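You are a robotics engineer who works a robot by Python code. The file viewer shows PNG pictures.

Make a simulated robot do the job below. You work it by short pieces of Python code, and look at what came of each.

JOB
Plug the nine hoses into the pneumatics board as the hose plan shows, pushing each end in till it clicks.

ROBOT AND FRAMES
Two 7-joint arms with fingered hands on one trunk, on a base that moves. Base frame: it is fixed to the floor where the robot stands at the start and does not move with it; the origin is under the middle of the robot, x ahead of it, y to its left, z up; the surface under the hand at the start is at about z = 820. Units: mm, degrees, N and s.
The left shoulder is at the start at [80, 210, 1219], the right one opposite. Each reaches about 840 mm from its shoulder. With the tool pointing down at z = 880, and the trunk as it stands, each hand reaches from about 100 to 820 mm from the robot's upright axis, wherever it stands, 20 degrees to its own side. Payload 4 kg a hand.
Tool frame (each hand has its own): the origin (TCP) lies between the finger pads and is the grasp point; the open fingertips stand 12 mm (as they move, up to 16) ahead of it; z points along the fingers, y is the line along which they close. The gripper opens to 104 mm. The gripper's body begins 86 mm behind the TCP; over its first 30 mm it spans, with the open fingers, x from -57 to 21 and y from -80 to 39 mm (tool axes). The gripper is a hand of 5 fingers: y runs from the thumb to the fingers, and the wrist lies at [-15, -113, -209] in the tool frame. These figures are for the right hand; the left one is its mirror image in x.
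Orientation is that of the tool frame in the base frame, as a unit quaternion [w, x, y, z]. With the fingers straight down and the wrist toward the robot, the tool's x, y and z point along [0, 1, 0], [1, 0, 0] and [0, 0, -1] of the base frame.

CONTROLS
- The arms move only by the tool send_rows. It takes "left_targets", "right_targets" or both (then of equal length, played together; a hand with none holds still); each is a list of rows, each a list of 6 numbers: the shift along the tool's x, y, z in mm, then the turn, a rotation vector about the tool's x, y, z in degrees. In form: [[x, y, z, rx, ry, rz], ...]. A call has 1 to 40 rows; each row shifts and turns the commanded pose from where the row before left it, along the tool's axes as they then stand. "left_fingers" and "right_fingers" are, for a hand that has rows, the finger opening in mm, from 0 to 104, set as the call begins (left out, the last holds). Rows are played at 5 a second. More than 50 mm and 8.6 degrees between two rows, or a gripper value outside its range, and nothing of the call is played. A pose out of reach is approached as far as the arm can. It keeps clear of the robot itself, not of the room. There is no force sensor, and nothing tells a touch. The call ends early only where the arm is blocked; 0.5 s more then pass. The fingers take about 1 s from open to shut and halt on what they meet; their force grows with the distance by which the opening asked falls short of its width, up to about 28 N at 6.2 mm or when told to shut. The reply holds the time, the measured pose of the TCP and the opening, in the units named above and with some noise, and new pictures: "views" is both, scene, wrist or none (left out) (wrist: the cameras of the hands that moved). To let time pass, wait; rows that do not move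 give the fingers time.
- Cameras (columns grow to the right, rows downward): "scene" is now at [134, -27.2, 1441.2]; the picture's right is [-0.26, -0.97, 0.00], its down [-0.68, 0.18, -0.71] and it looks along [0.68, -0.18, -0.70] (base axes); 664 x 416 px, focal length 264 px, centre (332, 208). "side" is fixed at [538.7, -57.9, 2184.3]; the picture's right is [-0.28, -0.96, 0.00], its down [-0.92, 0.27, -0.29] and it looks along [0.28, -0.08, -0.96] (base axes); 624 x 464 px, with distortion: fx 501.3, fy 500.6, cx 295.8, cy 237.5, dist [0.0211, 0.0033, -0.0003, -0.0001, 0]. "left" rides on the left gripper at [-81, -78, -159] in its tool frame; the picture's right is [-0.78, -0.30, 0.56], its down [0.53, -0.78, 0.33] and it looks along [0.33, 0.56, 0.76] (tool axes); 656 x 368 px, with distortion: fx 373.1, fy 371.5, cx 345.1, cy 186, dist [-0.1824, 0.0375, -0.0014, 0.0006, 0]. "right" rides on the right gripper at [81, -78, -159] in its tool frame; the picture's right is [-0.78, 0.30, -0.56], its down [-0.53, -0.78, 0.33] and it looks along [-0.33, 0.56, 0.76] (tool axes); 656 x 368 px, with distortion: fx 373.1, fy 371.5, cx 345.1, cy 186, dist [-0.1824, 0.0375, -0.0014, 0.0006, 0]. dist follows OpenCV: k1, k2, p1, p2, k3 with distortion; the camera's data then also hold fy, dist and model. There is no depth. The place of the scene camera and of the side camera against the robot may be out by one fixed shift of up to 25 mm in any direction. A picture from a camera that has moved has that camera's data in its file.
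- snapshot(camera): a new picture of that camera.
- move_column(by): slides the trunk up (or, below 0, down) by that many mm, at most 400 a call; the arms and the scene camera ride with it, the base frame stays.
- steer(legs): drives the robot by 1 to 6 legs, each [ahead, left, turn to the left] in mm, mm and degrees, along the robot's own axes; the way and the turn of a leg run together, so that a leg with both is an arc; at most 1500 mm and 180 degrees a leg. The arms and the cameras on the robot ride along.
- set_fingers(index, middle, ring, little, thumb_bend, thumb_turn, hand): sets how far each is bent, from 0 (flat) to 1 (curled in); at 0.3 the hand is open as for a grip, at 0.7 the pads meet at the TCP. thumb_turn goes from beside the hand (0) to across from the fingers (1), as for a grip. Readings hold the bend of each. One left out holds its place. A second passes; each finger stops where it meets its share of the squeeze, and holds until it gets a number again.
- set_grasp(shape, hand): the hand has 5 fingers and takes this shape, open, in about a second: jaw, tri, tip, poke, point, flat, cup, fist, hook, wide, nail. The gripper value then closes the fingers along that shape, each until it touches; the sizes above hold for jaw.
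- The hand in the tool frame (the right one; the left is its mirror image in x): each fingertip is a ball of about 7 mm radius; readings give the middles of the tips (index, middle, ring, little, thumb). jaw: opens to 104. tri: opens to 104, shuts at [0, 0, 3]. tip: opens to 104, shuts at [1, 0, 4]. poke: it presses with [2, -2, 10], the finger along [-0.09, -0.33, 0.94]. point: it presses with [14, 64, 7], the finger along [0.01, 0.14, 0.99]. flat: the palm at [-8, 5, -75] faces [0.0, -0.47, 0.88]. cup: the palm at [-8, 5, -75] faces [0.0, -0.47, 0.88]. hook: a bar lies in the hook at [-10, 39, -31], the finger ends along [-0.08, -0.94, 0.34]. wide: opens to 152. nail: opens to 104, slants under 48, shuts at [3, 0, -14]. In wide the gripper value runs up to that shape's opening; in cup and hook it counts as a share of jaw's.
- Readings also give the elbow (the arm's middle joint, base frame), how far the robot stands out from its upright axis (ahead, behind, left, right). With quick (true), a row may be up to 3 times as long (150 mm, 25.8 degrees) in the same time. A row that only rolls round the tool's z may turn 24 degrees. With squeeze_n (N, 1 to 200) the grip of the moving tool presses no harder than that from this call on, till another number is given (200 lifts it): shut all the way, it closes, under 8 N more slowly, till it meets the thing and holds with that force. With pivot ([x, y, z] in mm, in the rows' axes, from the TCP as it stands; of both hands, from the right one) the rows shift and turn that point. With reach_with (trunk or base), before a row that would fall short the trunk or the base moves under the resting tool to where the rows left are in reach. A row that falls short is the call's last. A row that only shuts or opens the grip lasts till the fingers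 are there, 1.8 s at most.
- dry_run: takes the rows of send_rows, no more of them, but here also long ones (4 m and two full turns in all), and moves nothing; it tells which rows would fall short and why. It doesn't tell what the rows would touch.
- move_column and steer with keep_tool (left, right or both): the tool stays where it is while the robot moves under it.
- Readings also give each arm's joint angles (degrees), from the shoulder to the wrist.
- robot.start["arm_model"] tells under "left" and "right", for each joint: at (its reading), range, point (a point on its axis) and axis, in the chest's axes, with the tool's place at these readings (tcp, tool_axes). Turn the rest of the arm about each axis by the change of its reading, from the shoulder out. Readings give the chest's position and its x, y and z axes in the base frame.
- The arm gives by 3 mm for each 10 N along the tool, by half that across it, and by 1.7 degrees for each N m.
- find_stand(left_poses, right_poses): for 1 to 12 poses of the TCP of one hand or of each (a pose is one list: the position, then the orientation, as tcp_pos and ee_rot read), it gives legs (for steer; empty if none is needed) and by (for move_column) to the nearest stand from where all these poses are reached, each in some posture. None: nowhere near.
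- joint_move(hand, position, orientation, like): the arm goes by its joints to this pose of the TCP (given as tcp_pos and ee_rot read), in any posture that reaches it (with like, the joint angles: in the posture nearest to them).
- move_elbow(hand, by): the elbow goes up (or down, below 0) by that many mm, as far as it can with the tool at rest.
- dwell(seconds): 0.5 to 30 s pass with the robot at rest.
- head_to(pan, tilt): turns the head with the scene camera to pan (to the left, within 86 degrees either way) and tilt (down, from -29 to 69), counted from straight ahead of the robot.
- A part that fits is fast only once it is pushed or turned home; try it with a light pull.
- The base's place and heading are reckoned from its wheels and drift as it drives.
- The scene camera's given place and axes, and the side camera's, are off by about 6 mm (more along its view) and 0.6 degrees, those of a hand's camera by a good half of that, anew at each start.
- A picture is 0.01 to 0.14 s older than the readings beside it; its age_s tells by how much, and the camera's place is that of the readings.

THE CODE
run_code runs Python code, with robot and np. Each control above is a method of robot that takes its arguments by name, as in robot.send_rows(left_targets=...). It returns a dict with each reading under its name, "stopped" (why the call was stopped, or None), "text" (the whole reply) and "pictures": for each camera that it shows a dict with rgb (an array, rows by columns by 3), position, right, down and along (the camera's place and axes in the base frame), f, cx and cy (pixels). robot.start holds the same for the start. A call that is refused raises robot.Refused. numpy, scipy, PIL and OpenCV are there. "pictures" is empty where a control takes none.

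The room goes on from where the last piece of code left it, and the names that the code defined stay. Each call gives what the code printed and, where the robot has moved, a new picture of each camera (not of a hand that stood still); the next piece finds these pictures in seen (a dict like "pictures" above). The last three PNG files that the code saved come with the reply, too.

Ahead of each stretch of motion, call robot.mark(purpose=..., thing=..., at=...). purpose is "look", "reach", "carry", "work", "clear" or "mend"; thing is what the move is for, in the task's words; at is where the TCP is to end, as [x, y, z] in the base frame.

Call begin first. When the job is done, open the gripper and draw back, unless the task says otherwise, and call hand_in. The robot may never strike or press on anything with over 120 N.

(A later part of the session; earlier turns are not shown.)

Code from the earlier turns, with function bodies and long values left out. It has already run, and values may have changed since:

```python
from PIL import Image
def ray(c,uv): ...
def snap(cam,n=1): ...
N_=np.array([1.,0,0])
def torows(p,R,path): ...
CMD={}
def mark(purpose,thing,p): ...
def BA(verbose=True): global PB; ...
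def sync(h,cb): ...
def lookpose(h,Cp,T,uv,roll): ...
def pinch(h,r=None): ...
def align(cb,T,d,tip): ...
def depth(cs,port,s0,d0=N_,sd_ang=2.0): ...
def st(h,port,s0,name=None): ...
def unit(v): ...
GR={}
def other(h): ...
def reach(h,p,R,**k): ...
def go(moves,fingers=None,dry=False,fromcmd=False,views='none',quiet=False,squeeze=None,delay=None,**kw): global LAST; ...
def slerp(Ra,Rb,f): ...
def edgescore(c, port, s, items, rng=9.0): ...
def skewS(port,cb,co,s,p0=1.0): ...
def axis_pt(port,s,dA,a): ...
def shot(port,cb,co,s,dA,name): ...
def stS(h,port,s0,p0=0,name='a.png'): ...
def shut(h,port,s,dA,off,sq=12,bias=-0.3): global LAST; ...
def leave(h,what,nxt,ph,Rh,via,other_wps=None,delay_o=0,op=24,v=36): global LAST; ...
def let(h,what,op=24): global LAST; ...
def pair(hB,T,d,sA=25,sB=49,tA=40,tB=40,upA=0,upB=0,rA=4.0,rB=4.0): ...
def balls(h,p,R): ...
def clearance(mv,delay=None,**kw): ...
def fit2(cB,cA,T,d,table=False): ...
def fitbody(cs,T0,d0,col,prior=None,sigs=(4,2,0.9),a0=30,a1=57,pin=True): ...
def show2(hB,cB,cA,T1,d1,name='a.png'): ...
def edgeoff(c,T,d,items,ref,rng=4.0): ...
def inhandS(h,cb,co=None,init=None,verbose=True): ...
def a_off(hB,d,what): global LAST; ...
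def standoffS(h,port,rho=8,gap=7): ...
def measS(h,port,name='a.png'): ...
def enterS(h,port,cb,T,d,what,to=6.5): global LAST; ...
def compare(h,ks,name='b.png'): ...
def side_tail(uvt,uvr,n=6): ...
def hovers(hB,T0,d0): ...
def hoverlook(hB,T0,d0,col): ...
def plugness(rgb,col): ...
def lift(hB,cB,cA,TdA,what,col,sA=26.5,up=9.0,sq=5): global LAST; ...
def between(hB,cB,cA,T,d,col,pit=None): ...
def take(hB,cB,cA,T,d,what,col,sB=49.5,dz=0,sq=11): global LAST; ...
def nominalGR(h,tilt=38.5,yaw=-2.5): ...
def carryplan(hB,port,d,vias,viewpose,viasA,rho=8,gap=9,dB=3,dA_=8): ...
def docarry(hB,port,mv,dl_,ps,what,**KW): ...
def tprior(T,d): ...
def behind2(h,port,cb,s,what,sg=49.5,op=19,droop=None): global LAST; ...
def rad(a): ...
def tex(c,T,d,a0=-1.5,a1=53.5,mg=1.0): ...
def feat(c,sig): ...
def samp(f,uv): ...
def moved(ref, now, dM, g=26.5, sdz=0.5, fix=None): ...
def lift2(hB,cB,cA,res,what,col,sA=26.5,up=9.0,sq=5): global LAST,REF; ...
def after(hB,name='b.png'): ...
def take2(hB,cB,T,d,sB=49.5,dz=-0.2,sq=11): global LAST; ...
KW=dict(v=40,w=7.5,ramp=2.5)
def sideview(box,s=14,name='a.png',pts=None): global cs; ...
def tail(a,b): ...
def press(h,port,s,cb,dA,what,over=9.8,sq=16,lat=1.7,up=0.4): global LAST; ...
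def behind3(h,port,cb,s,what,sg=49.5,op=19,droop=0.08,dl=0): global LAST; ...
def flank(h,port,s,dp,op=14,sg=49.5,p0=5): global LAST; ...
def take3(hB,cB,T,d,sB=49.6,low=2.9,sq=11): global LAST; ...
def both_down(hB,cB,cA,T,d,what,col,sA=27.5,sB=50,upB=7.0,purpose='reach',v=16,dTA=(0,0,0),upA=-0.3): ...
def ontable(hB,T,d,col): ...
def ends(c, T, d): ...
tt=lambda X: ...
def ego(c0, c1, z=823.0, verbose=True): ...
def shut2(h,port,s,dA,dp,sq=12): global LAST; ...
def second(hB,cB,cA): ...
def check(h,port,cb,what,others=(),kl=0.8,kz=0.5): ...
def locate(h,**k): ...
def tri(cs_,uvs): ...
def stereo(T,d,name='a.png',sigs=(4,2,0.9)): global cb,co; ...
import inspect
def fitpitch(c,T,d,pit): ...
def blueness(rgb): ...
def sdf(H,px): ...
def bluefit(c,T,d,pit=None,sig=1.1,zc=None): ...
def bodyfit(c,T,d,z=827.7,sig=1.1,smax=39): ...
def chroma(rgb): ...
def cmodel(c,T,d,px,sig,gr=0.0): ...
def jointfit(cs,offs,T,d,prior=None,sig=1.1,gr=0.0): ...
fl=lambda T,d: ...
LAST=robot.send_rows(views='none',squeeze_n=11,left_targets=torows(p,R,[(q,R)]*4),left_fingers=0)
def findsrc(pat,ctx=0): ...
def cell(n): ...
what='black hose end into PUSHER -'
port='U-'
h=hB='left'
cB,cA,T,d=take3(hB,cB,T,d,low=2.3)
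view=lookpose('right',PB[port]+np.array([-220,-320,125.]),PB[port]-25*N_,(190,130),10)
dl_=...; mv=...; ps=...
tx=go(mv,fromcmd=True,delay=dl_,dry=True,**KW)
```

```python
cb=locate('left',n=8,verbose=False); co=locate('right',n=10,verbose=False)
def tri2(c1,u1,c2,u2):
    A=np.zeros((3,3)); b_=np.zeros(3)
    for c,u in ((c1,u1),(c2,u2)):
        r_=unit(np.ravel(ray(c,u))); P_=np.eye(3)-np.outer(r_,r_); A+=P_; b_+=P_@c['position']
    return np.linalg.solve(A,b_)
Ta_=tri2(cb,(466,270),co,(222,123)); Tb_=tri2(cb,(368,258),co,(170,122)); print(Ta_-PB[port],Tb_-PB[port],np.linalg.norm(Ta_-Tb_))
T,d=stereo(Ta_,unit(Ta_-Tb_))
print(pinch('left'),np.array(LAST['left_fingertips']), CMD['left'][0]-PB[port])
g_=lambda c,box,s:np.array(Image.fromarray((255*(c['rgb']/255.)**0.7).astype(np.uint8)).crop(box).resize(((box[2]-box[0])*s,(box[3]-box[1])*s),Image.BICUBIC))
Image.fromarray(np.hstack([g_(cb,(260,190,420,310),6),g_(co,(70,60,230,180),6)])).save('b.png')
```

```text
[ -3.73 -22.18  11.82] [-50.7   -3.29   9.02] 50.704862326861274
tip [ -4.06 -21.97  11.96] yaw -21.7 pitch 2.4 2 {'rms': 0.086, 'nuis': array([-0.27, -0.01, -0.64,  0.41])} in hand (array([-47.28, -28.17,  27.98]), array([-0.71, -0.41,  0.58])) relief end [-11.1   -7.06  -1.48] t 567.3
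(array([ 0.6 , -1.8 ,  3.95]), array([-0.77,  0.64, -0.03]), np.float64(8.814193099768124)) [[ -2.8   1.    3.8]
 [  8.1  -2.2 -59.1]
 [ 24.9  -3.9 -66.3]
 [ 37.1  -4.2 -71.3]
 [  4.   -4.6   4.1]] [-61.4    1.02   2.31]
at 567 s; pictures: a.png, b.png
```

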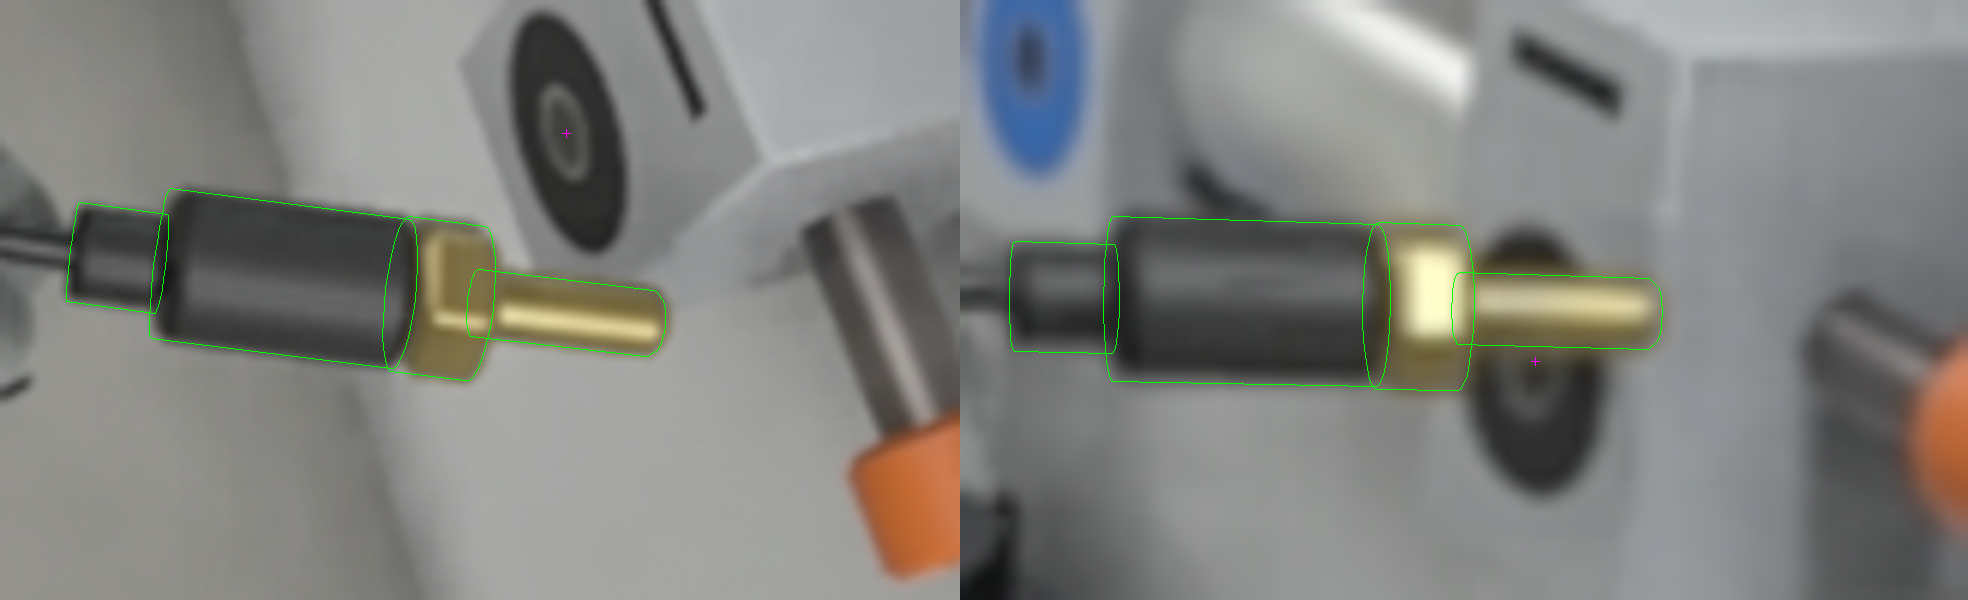

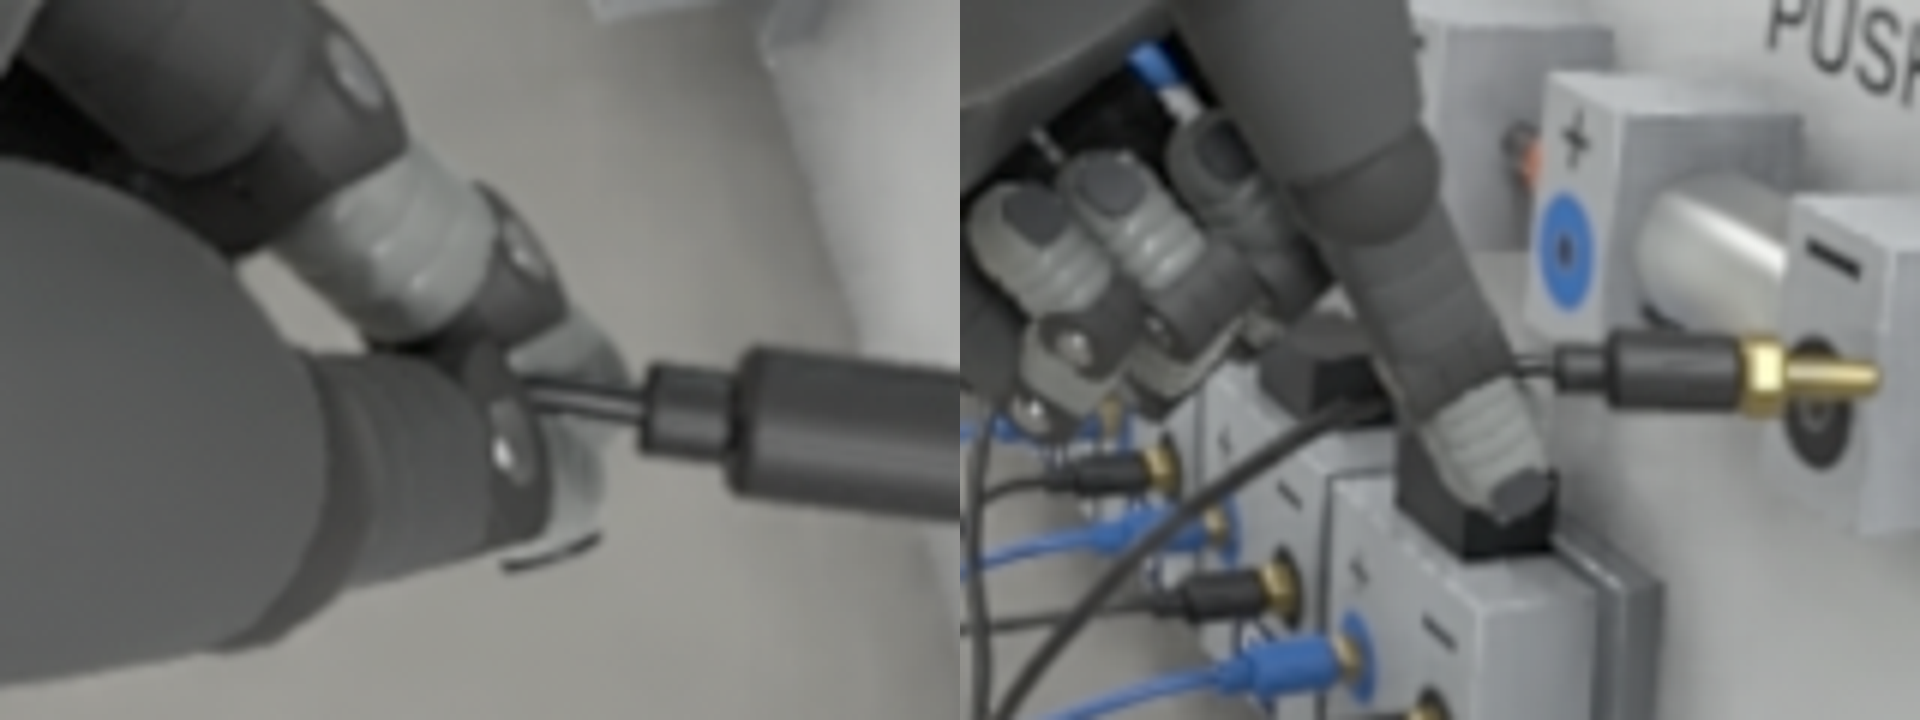

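```python
h='left'
p2,R2=align(cb,T,d,PB[port]-7*N_); sync(h,cb); print(p2-PB[port],reach('left',p2,R2))
p,R=CMD[h]
mv={'left':[((p+p2)/2+[-3,0,0],slerp(R,R2,0.5)),(p2,R2)]}
clearance(mv,v=6,w=4); tx=go(mv,fromcmd=True,v=6,w=4,dry=True); assert tx.startswith('every row'),tx
mark('mend',what,p2)
go(mv,fromcmd=True,v=6,w=4,quiet=True)
cb=locate('left',n=4,verbose=False)
Tg,dg=cb['p']+cb['R']@GR[h][0],cb['R']@GR[h][1]
T,d=stereo(Tg,dg,sigs=(8,4,2,0.9))
```

```text
[-68.1    2.07  -8.55] 14
rows 8 hand gap [159, 156, 151, 144, 134, 125, 115, 109, 106] 
  board gap [23, 23, 23, 23, 23, 23, 23, 23, 23]
tip [-7.84  0.21  1.41] yaw -0.7 pitch 0.2 2 {'rms': 0.072, 'nuis': array([-0.28,  0.11, -0.51,  0.12])} in hand (array([-47.23, -29.  ,  27.52]), array([-0.7 , -0.42,  0.57])) relief end [-11.25  -7.39  -1.79] t 569.4
at 569 s; pictures: scene, left, side, a.png
```

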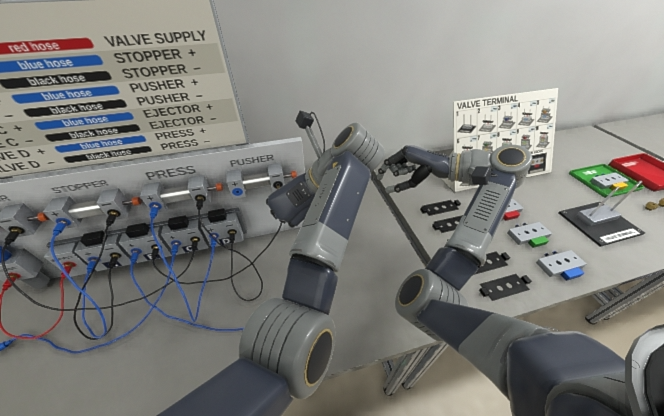

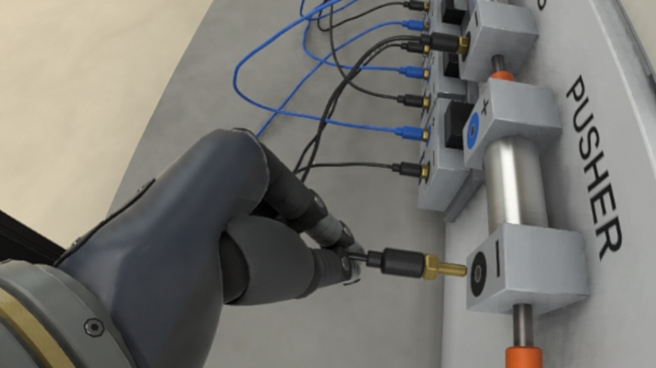

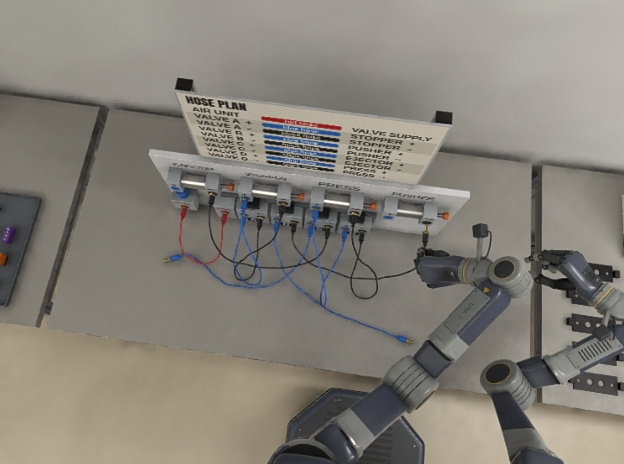

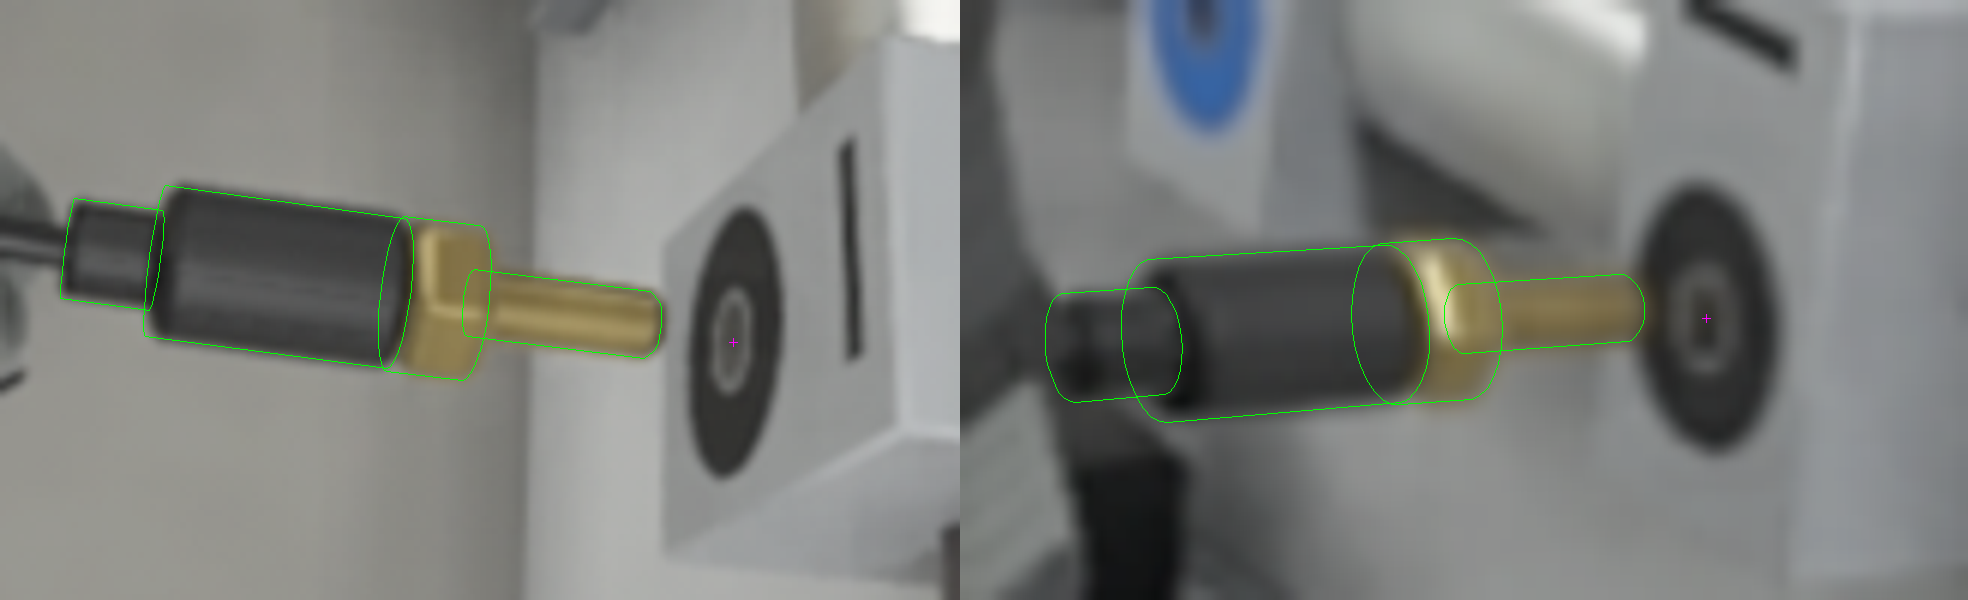

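```python
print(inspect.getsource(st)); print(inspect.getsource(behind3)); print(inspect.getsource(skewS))
s,cb,dA=enterS(h,port,cb,T,d,what,to=10.5)
```

```text
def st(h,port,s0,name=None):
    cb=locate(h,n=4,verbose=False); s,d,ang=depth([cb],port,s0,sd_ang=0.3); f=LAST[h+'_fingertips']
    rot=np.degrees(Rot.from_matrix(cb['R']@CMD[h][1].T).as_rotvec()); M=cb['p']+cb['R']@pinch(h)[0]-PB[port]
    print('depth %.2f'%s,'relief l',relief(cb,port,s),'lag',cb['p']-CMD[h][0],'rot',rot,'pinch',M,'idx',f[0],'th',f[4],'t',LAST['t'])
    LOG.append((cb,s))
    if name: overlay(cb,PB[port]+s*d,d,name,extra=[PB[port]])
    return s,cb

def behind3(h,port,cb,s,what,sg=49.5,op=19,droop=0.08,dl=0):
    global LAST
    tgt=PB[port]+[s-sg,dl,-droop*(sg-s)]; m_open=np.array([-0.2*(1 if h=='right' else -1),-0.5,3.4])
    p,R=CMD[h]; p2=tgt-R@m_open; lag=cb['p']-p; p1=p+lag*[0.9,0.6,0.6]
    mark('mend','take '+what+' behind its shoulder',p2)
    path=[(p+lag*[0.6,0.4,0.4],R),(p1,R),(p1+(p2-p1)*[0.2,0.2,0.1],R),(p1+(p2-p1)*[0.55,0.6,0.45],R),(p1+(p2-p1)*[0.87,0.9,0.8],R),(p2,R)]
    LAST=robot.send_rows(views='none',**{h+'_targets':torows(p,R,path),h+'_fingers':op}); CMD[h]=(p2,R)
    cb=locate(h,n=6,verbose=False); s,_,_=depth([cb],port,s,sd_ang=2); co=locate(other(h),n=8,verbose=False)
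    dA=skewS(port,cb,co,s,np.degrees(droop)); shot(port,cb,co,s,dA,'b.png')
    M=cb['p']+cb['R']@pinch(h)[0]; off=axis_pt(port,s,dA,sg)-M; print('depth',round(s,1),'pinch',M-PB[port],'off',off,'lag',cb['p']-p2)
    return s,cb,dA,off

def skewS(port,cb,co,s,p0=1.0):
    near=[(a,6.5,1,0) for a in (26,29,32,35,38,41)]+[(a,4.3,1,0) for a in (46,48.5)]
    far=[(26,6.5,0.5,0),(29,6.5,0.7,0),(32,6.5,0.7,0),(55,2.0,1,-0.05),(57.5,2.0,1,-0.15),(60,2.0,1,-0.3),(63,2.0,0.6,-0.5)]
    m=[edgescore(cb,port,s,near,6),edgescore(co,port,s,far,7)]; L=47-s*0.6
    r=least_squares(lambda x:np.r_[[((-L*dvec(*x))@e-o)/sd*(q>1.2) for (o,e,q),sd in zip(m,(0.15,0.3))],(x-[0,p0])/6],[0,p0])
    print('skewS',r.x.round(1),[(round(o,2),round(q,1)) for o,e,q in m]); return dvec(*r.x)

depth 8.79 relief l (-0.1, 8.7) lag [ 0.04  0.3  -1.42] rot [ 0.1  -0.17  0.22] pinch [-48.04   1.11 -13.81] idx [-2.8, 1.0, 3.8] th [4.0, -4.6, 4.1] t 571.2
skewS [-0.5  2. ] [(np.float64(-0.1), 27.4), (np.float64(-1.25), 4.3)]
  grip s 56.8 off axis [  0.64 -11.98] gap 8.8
at 571 s; pictures: scene, left, side, a.png
```

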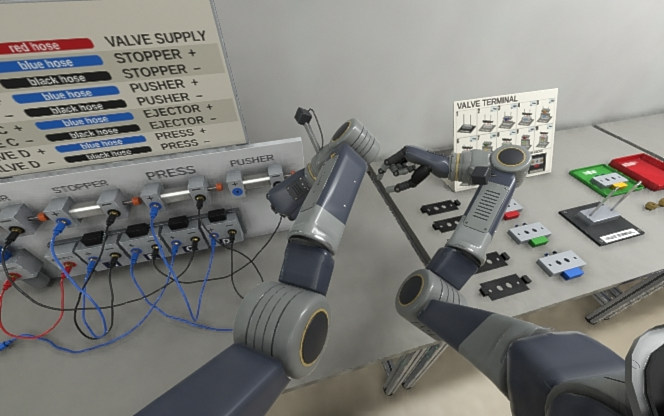

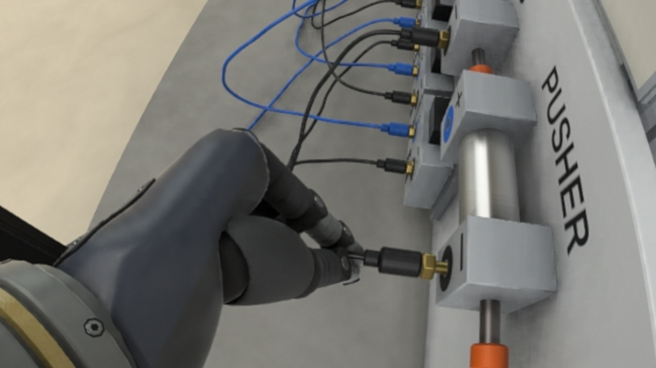

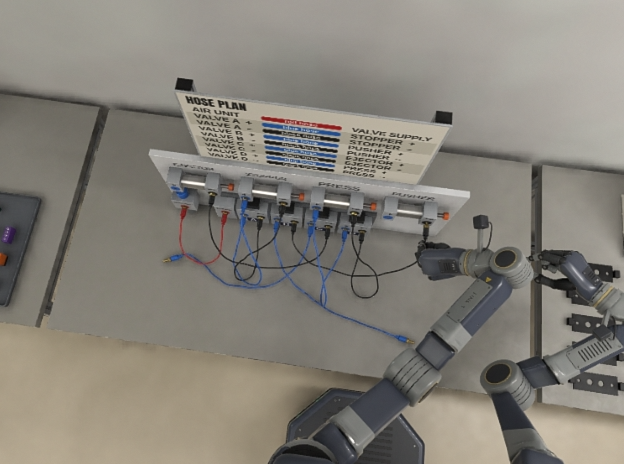

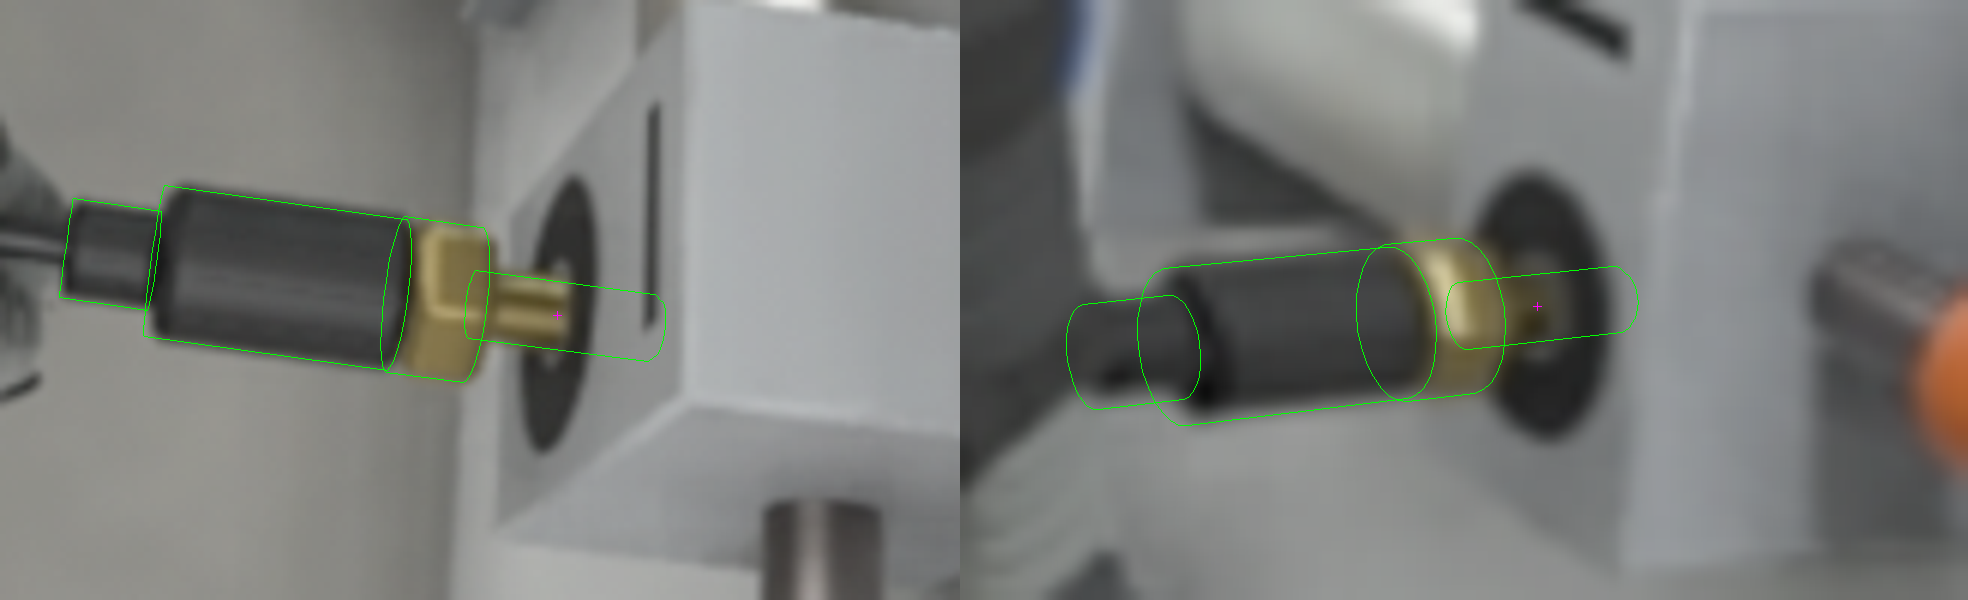

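```python
def reflank(h,port,s,what,dl=1.0,dz=-2.1,op=16,sg=49.8,n=5,rho=8):
    global LAST
    nominalGR(h); _,Rs=standoffS(h,port,rho,0); m_open=np.array([-0.2*(1 if h=='right' else -1),-0.5,3.4])
    p,R=CMD[h]; M0=p+R@m_open; M1=PB[port]+[s-sg,dl,dz]; path=[(p,R)]
    for k in range(1,n+1):
        f=(1-np.cos(np.pi*k/n))/2; Rk=slerp(R,Rs,f); path.append((M0+(M1-M0)*[f*f,f,f]-Rk@m_open,Rk))
    mark('mend','take '+what+' behind its shoulder',path[-1][0])
    LAST=robot.send_rows(views='none',**{h+'_targets':torows(p,R,path),h+'_fingers':op}); CMD[h]=path[-1]
    cb=locate(h,n=6,verbose=False); s,_,_=depth([cb],port,s,sd_ang=2); co=locate(other(h),n=8,verbose=False)
    dA=skewS(port,cb,co,s,3.3); shot(port,cb,co,s,dA,'b.png')
    M=cb['p']+cb['R']@pinch(h)[0]; off=axis_pt(port,s,dA,49.5)-M; print('depth',round(s,1),'pinch',M-PB[port],'off',off,'lag',cb['p']-CMD[h][0],pinch(h))
    return s,cb,dA,off
s,cb,dA,off=reflank(h,port,s,what)
```

```text
skewS [0.  0.4] [(np.float64(-0.1), 28.3), (np.float64(-0.25), 5.5)]
depth 9.0 pinch [-40.18   0.8   -2.57] off [-0.3  -0.83  2.29] lag [ 0.4  -0.1  -0.69] (array([-0.25, -0.65,  3.5 ]), array([-0.02,  1.  ,  0.02]), np.float64(30.314023157608098))
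at 574 s; pictures: scene, left, side, b.png
```

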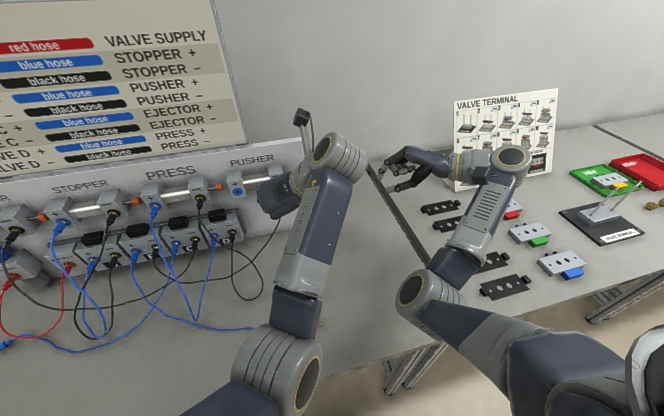

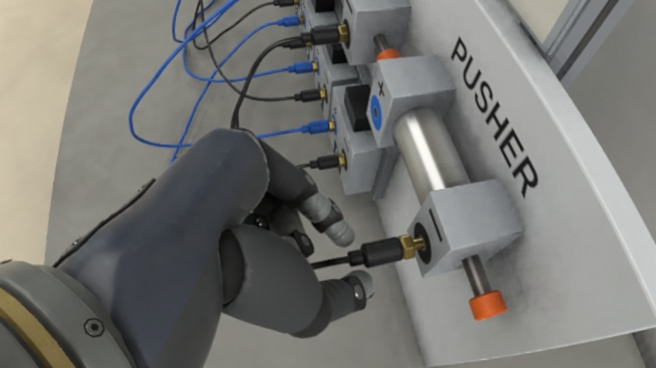

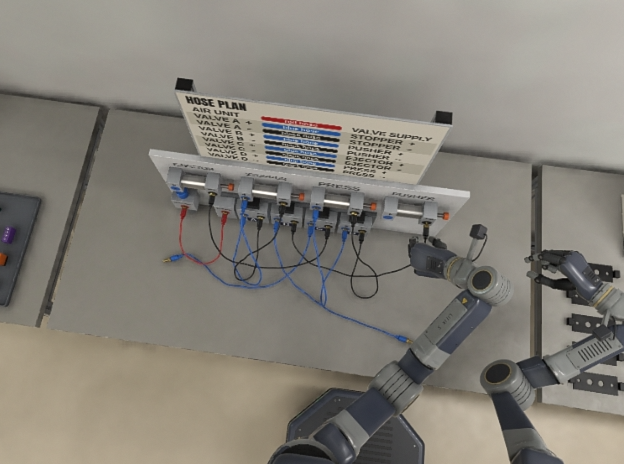

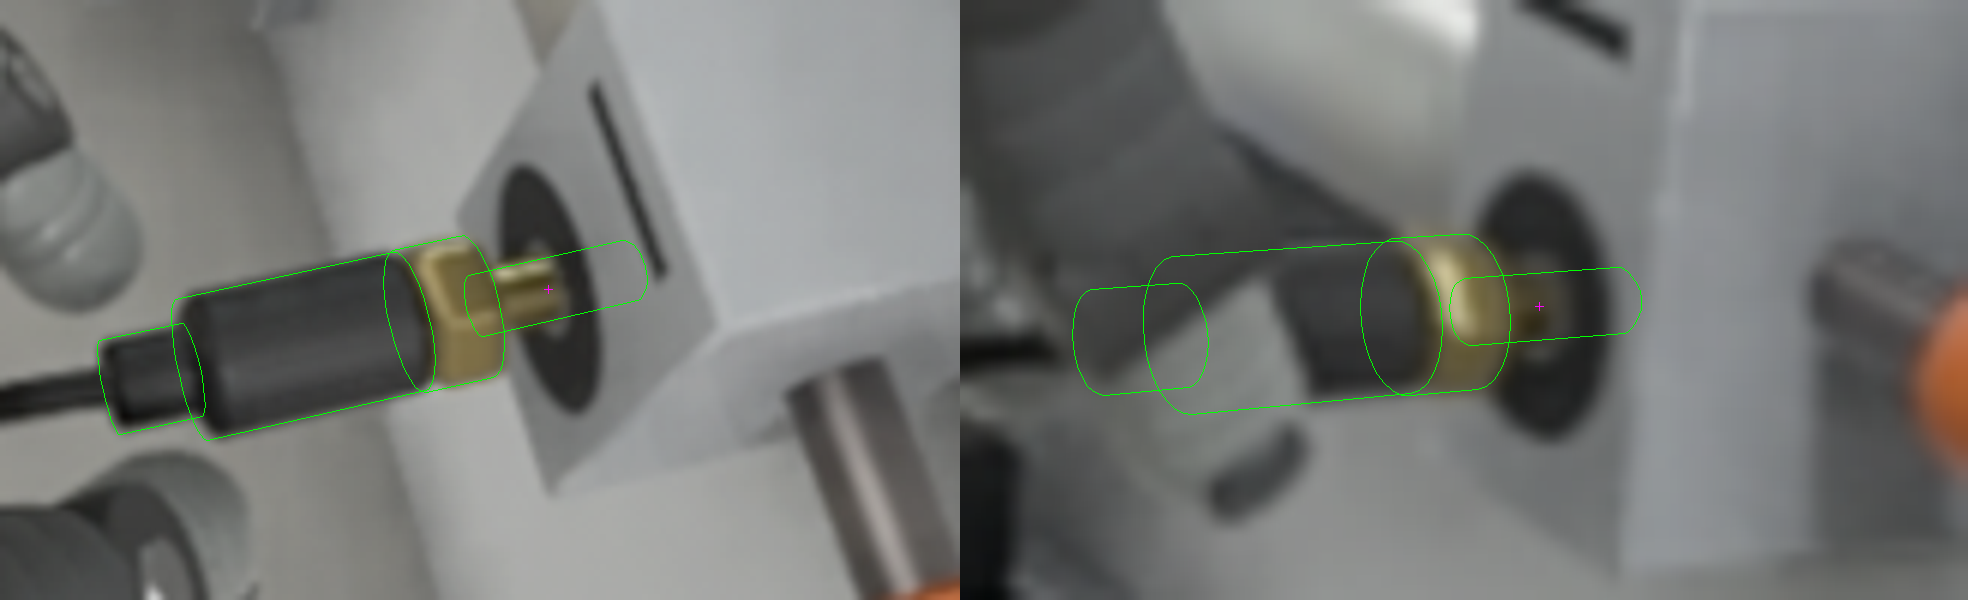

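```python
s,cb,dA=shut2(h,port,s,dA,[-0.2,-0.8,2.1])
```

```text
depth 10.29 relief l (-2.4, 8.1) lag [0.16 0.22 0.22] rot [-0.19  0.09  0.54] pinch [-37.89  -0.26   4.1 ] idx [-10.9, 4.2, 3.0] th [1.8, -8.0, 1.8] t 574.8
skewS [2.9 1.2] [(np.float64(-2.25), 21.5), (np.float64(-1.55), 3.3)]
  grip s 48.2 off axis [1.89 4.97] gap 17.7
at 575 s; pictures: scene, left, side, a.png
```

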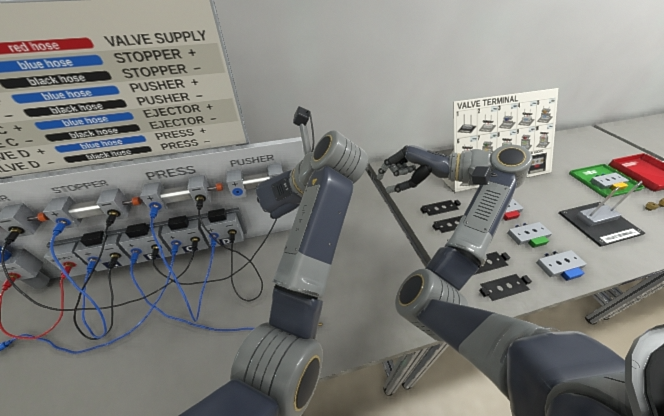

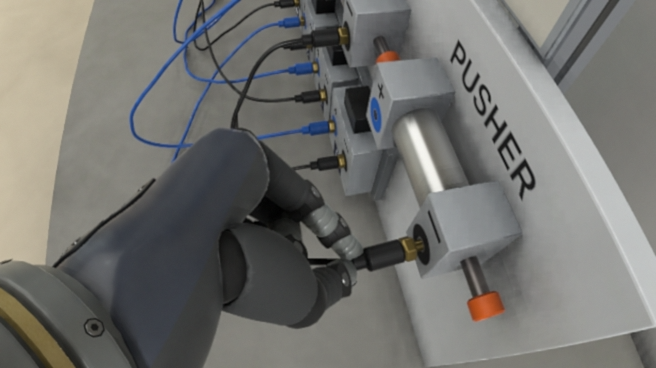

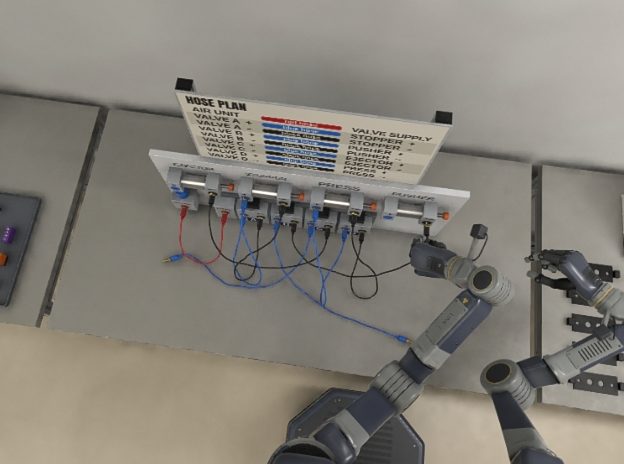

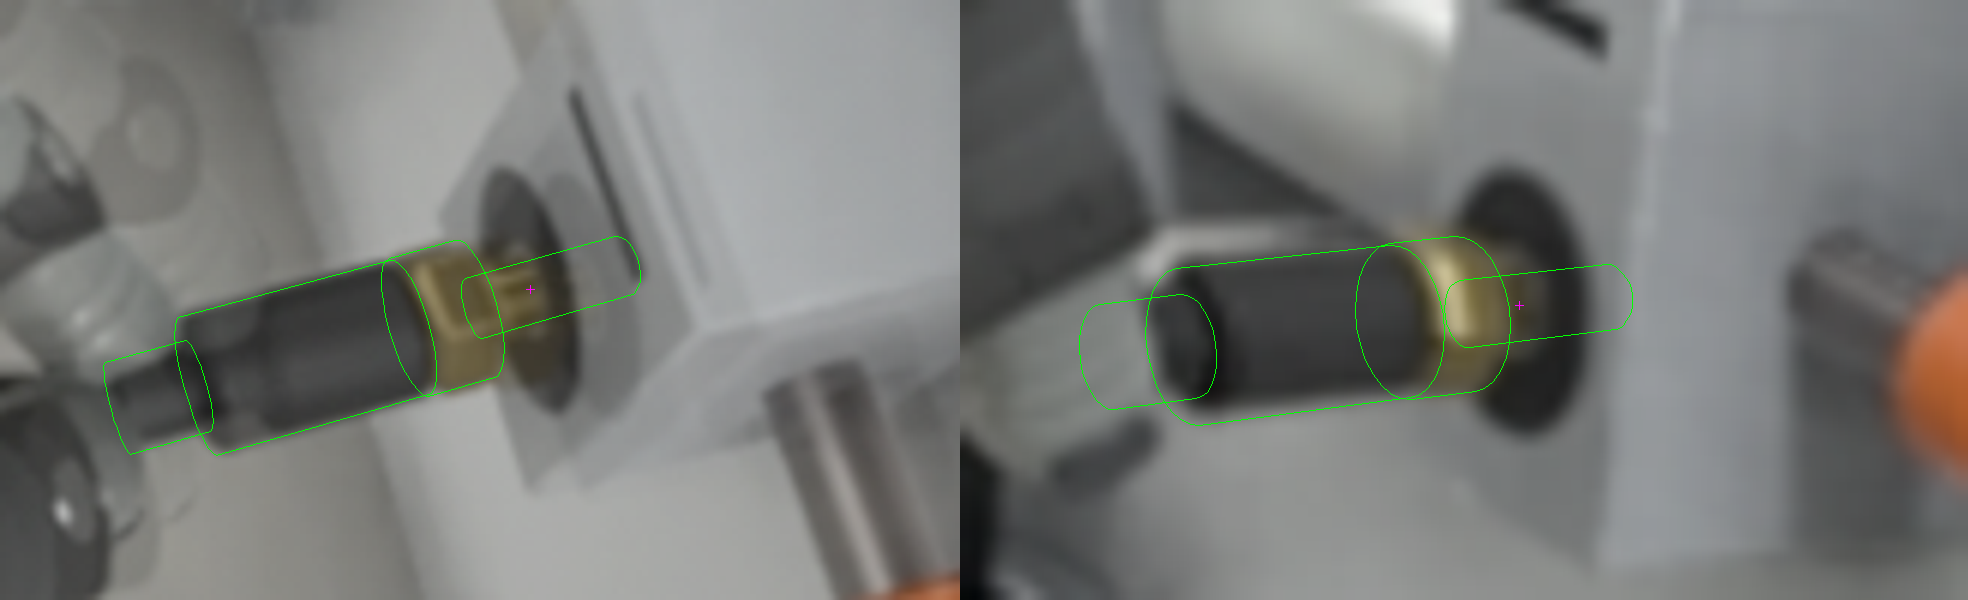

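```python
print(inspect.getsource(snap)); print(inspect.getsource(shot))
s,cb,dA=stS(h,port,s,1.0)
f=np.array(LAST['left_fingertips']); print([(cb['p']+cb['R']@f[i]-PB[port]).round(1) for i in (0,4)],axis_pt(port,s,dA,49.5)-PB[port])
co=locate('right',n=8,verbose=False)
Image.fromarray(np.hstack([g_(cb,(270,190,430,310),6),g_(co,(90,70,250,190),6)])).save('b.png')
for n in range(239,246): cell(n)
```

```text
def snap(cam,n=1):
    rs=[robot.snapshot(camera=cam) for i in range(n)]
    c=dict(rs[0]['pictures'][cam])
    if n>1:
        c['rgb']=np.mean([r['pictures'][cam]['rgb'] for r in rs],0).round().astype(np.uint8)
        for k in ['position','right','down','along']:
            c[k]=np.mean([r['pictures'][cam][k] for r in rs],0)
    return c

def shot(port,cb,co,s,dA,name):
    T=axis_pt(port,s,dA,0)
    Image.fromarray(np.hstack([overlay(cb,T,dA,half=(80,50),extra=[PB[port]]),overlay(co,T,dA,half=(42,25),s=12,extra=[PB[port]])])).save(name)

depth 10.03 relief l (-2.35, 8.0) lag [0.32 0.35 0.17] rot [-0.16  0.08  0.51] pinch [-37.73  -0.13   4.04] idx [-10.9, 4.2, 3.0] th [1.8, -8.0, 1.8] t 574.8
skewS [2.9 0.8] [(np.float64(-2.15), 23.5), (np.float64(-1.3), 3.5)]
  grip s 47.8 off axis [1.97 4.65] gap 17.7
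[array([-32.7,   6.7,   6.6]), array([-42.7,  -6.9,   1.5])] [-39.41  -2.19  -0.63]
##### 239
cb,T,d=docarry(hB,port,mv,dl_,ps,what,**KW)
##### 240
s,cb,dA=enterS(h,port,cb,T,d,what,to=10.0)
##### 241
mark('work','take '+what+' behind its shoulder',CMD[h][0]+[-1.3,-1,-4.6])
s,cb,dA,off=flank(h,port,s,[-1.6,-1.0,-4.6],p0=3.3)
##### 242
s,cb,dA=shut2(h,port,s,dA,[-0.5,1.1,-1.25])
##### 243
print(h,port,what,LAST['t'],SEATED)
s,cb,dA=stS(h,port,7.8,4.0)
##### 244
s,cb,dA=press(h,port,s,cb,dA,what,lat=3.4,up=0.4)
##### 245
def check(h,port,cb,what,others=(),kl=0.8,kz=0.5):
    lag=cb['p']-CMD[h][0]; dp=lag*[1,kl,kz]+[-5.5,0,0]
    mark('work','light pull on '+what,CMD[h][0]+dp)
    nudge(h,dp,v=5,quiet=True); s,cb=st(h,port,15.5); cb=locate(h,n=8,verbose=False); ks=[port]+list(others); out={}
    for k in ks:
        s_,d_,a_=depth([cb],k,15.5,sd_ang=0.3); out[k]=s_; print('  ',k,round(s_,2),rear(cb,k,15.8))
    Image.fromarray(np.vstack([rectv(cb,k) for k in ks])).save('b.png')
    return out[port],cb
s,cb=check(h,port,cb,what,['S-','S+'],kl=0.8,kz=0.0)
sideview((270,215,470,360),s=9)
at 575 s; pictures: a.png, b.png
```

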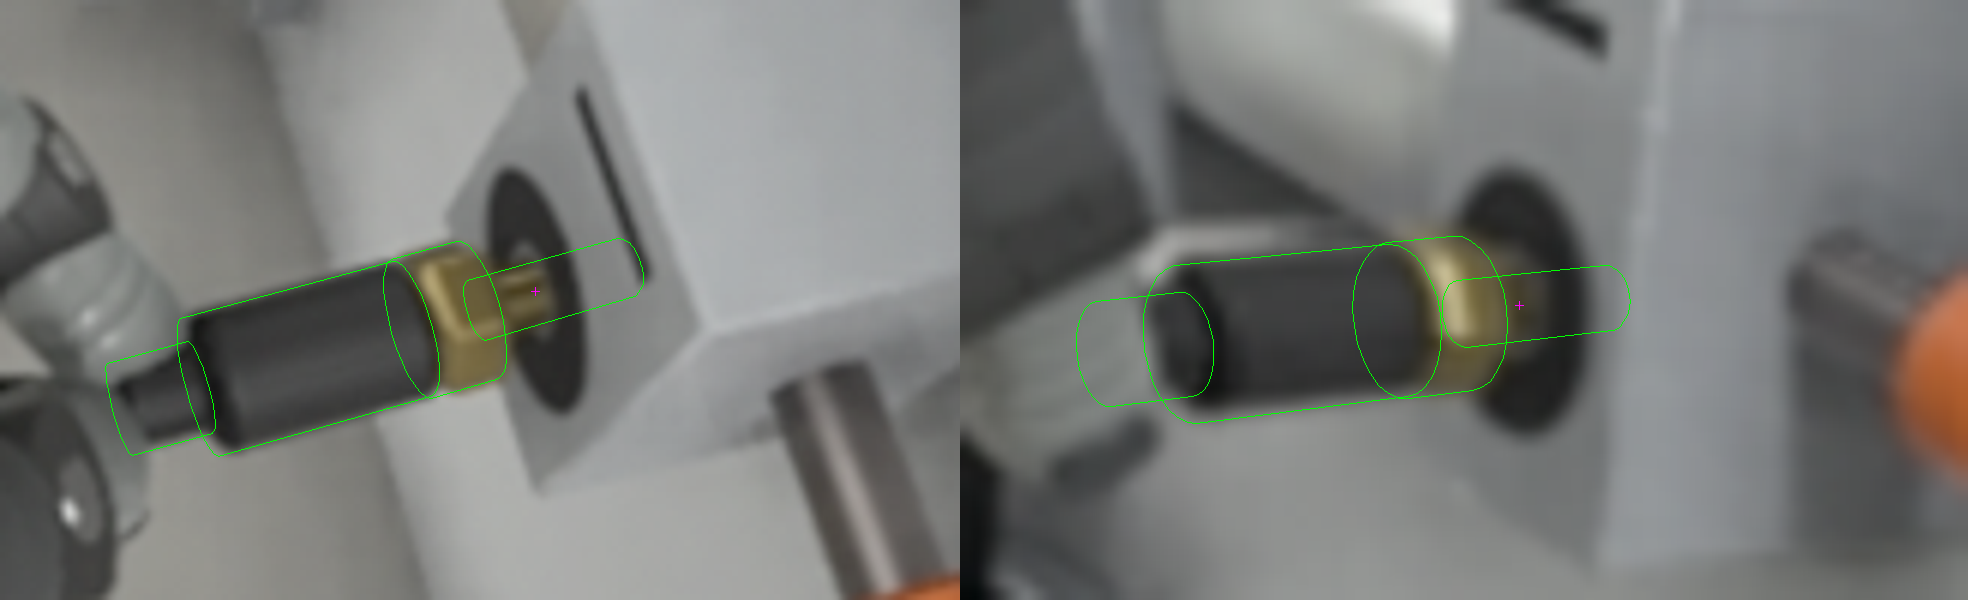

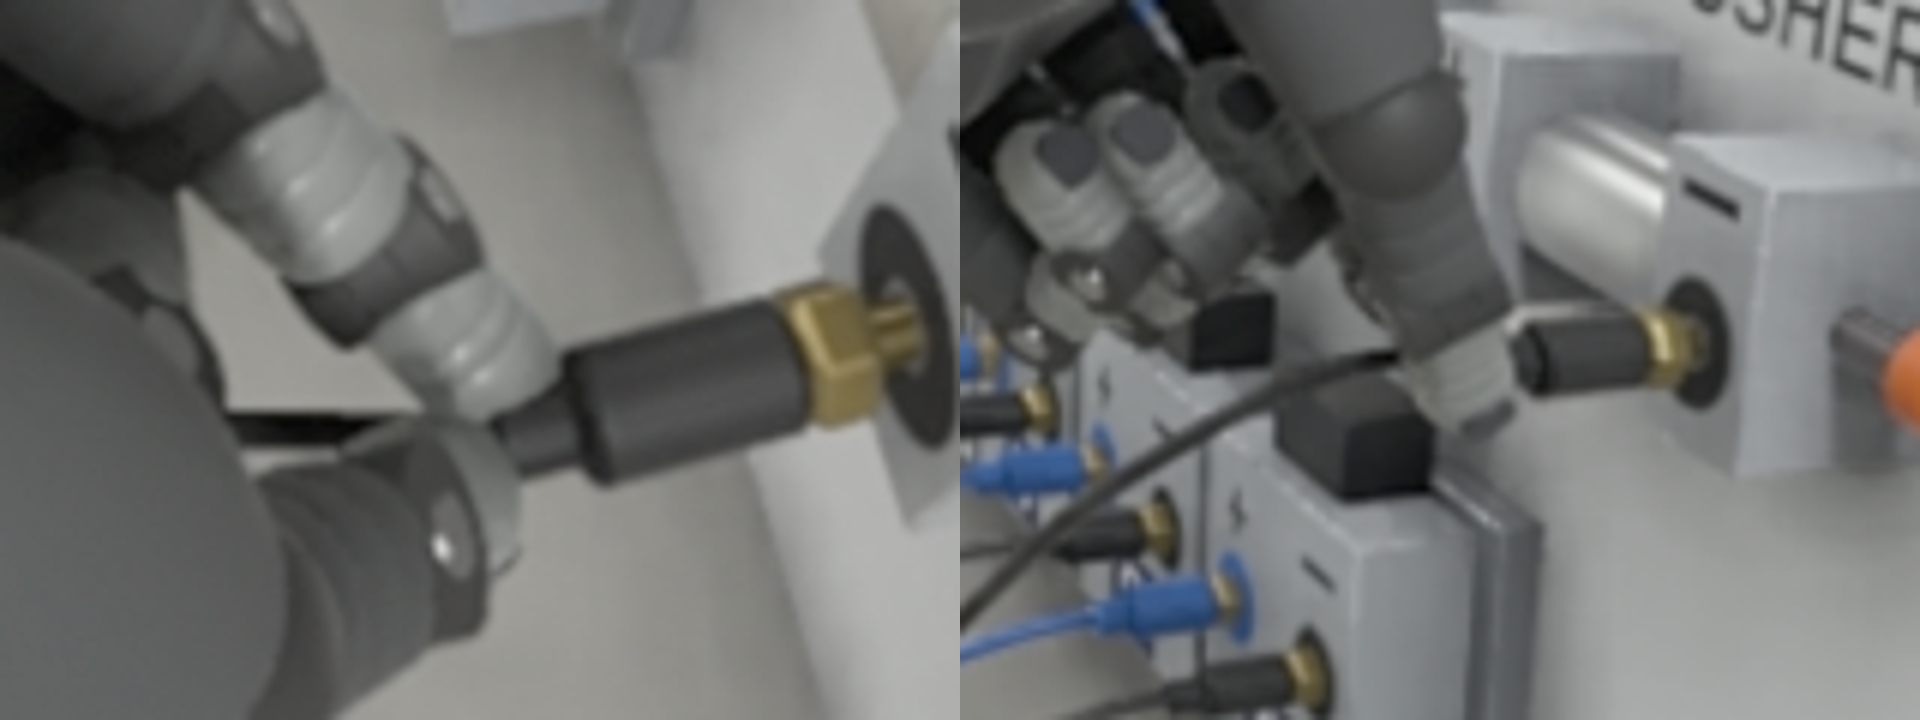

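```python
LAST=robot.dwell(seconds=0.5)
s,cb,dA=stS(h,port,s,1.0)
f=np.array(LAST['left_fingertips']); print([(cb['p']+cb['R']@f[i]-PB[port]).round(1) for i in (0,4)],axis_pt(port,s,dA,49.5)-PB[port])
```

```text
depth 10.14 relief l (-2.45, 8.1) lag [ 0.04  0.52 -0.21] rot [-0.15 -0.06  0.46] pinch [-42.95   0.41  -0.32] idx [-1.9, 5.0, 4.1] th [5.3, -6.4, 0.7] t 575.9
skewS [3.1 0.9] [(np.float64(-2.3), 23.0), (np.float64(-1.4), 4.1)]
  grip s 53.1 off axis [2.95 0.43] gap 13.9
[array([-39.4,   6.4,  -0.2]), array([-46.5,  -5.5,  -0.4])] [-39.29  -2.34  -0.69]
at 576 s; pictures: scene, side, a.png
```

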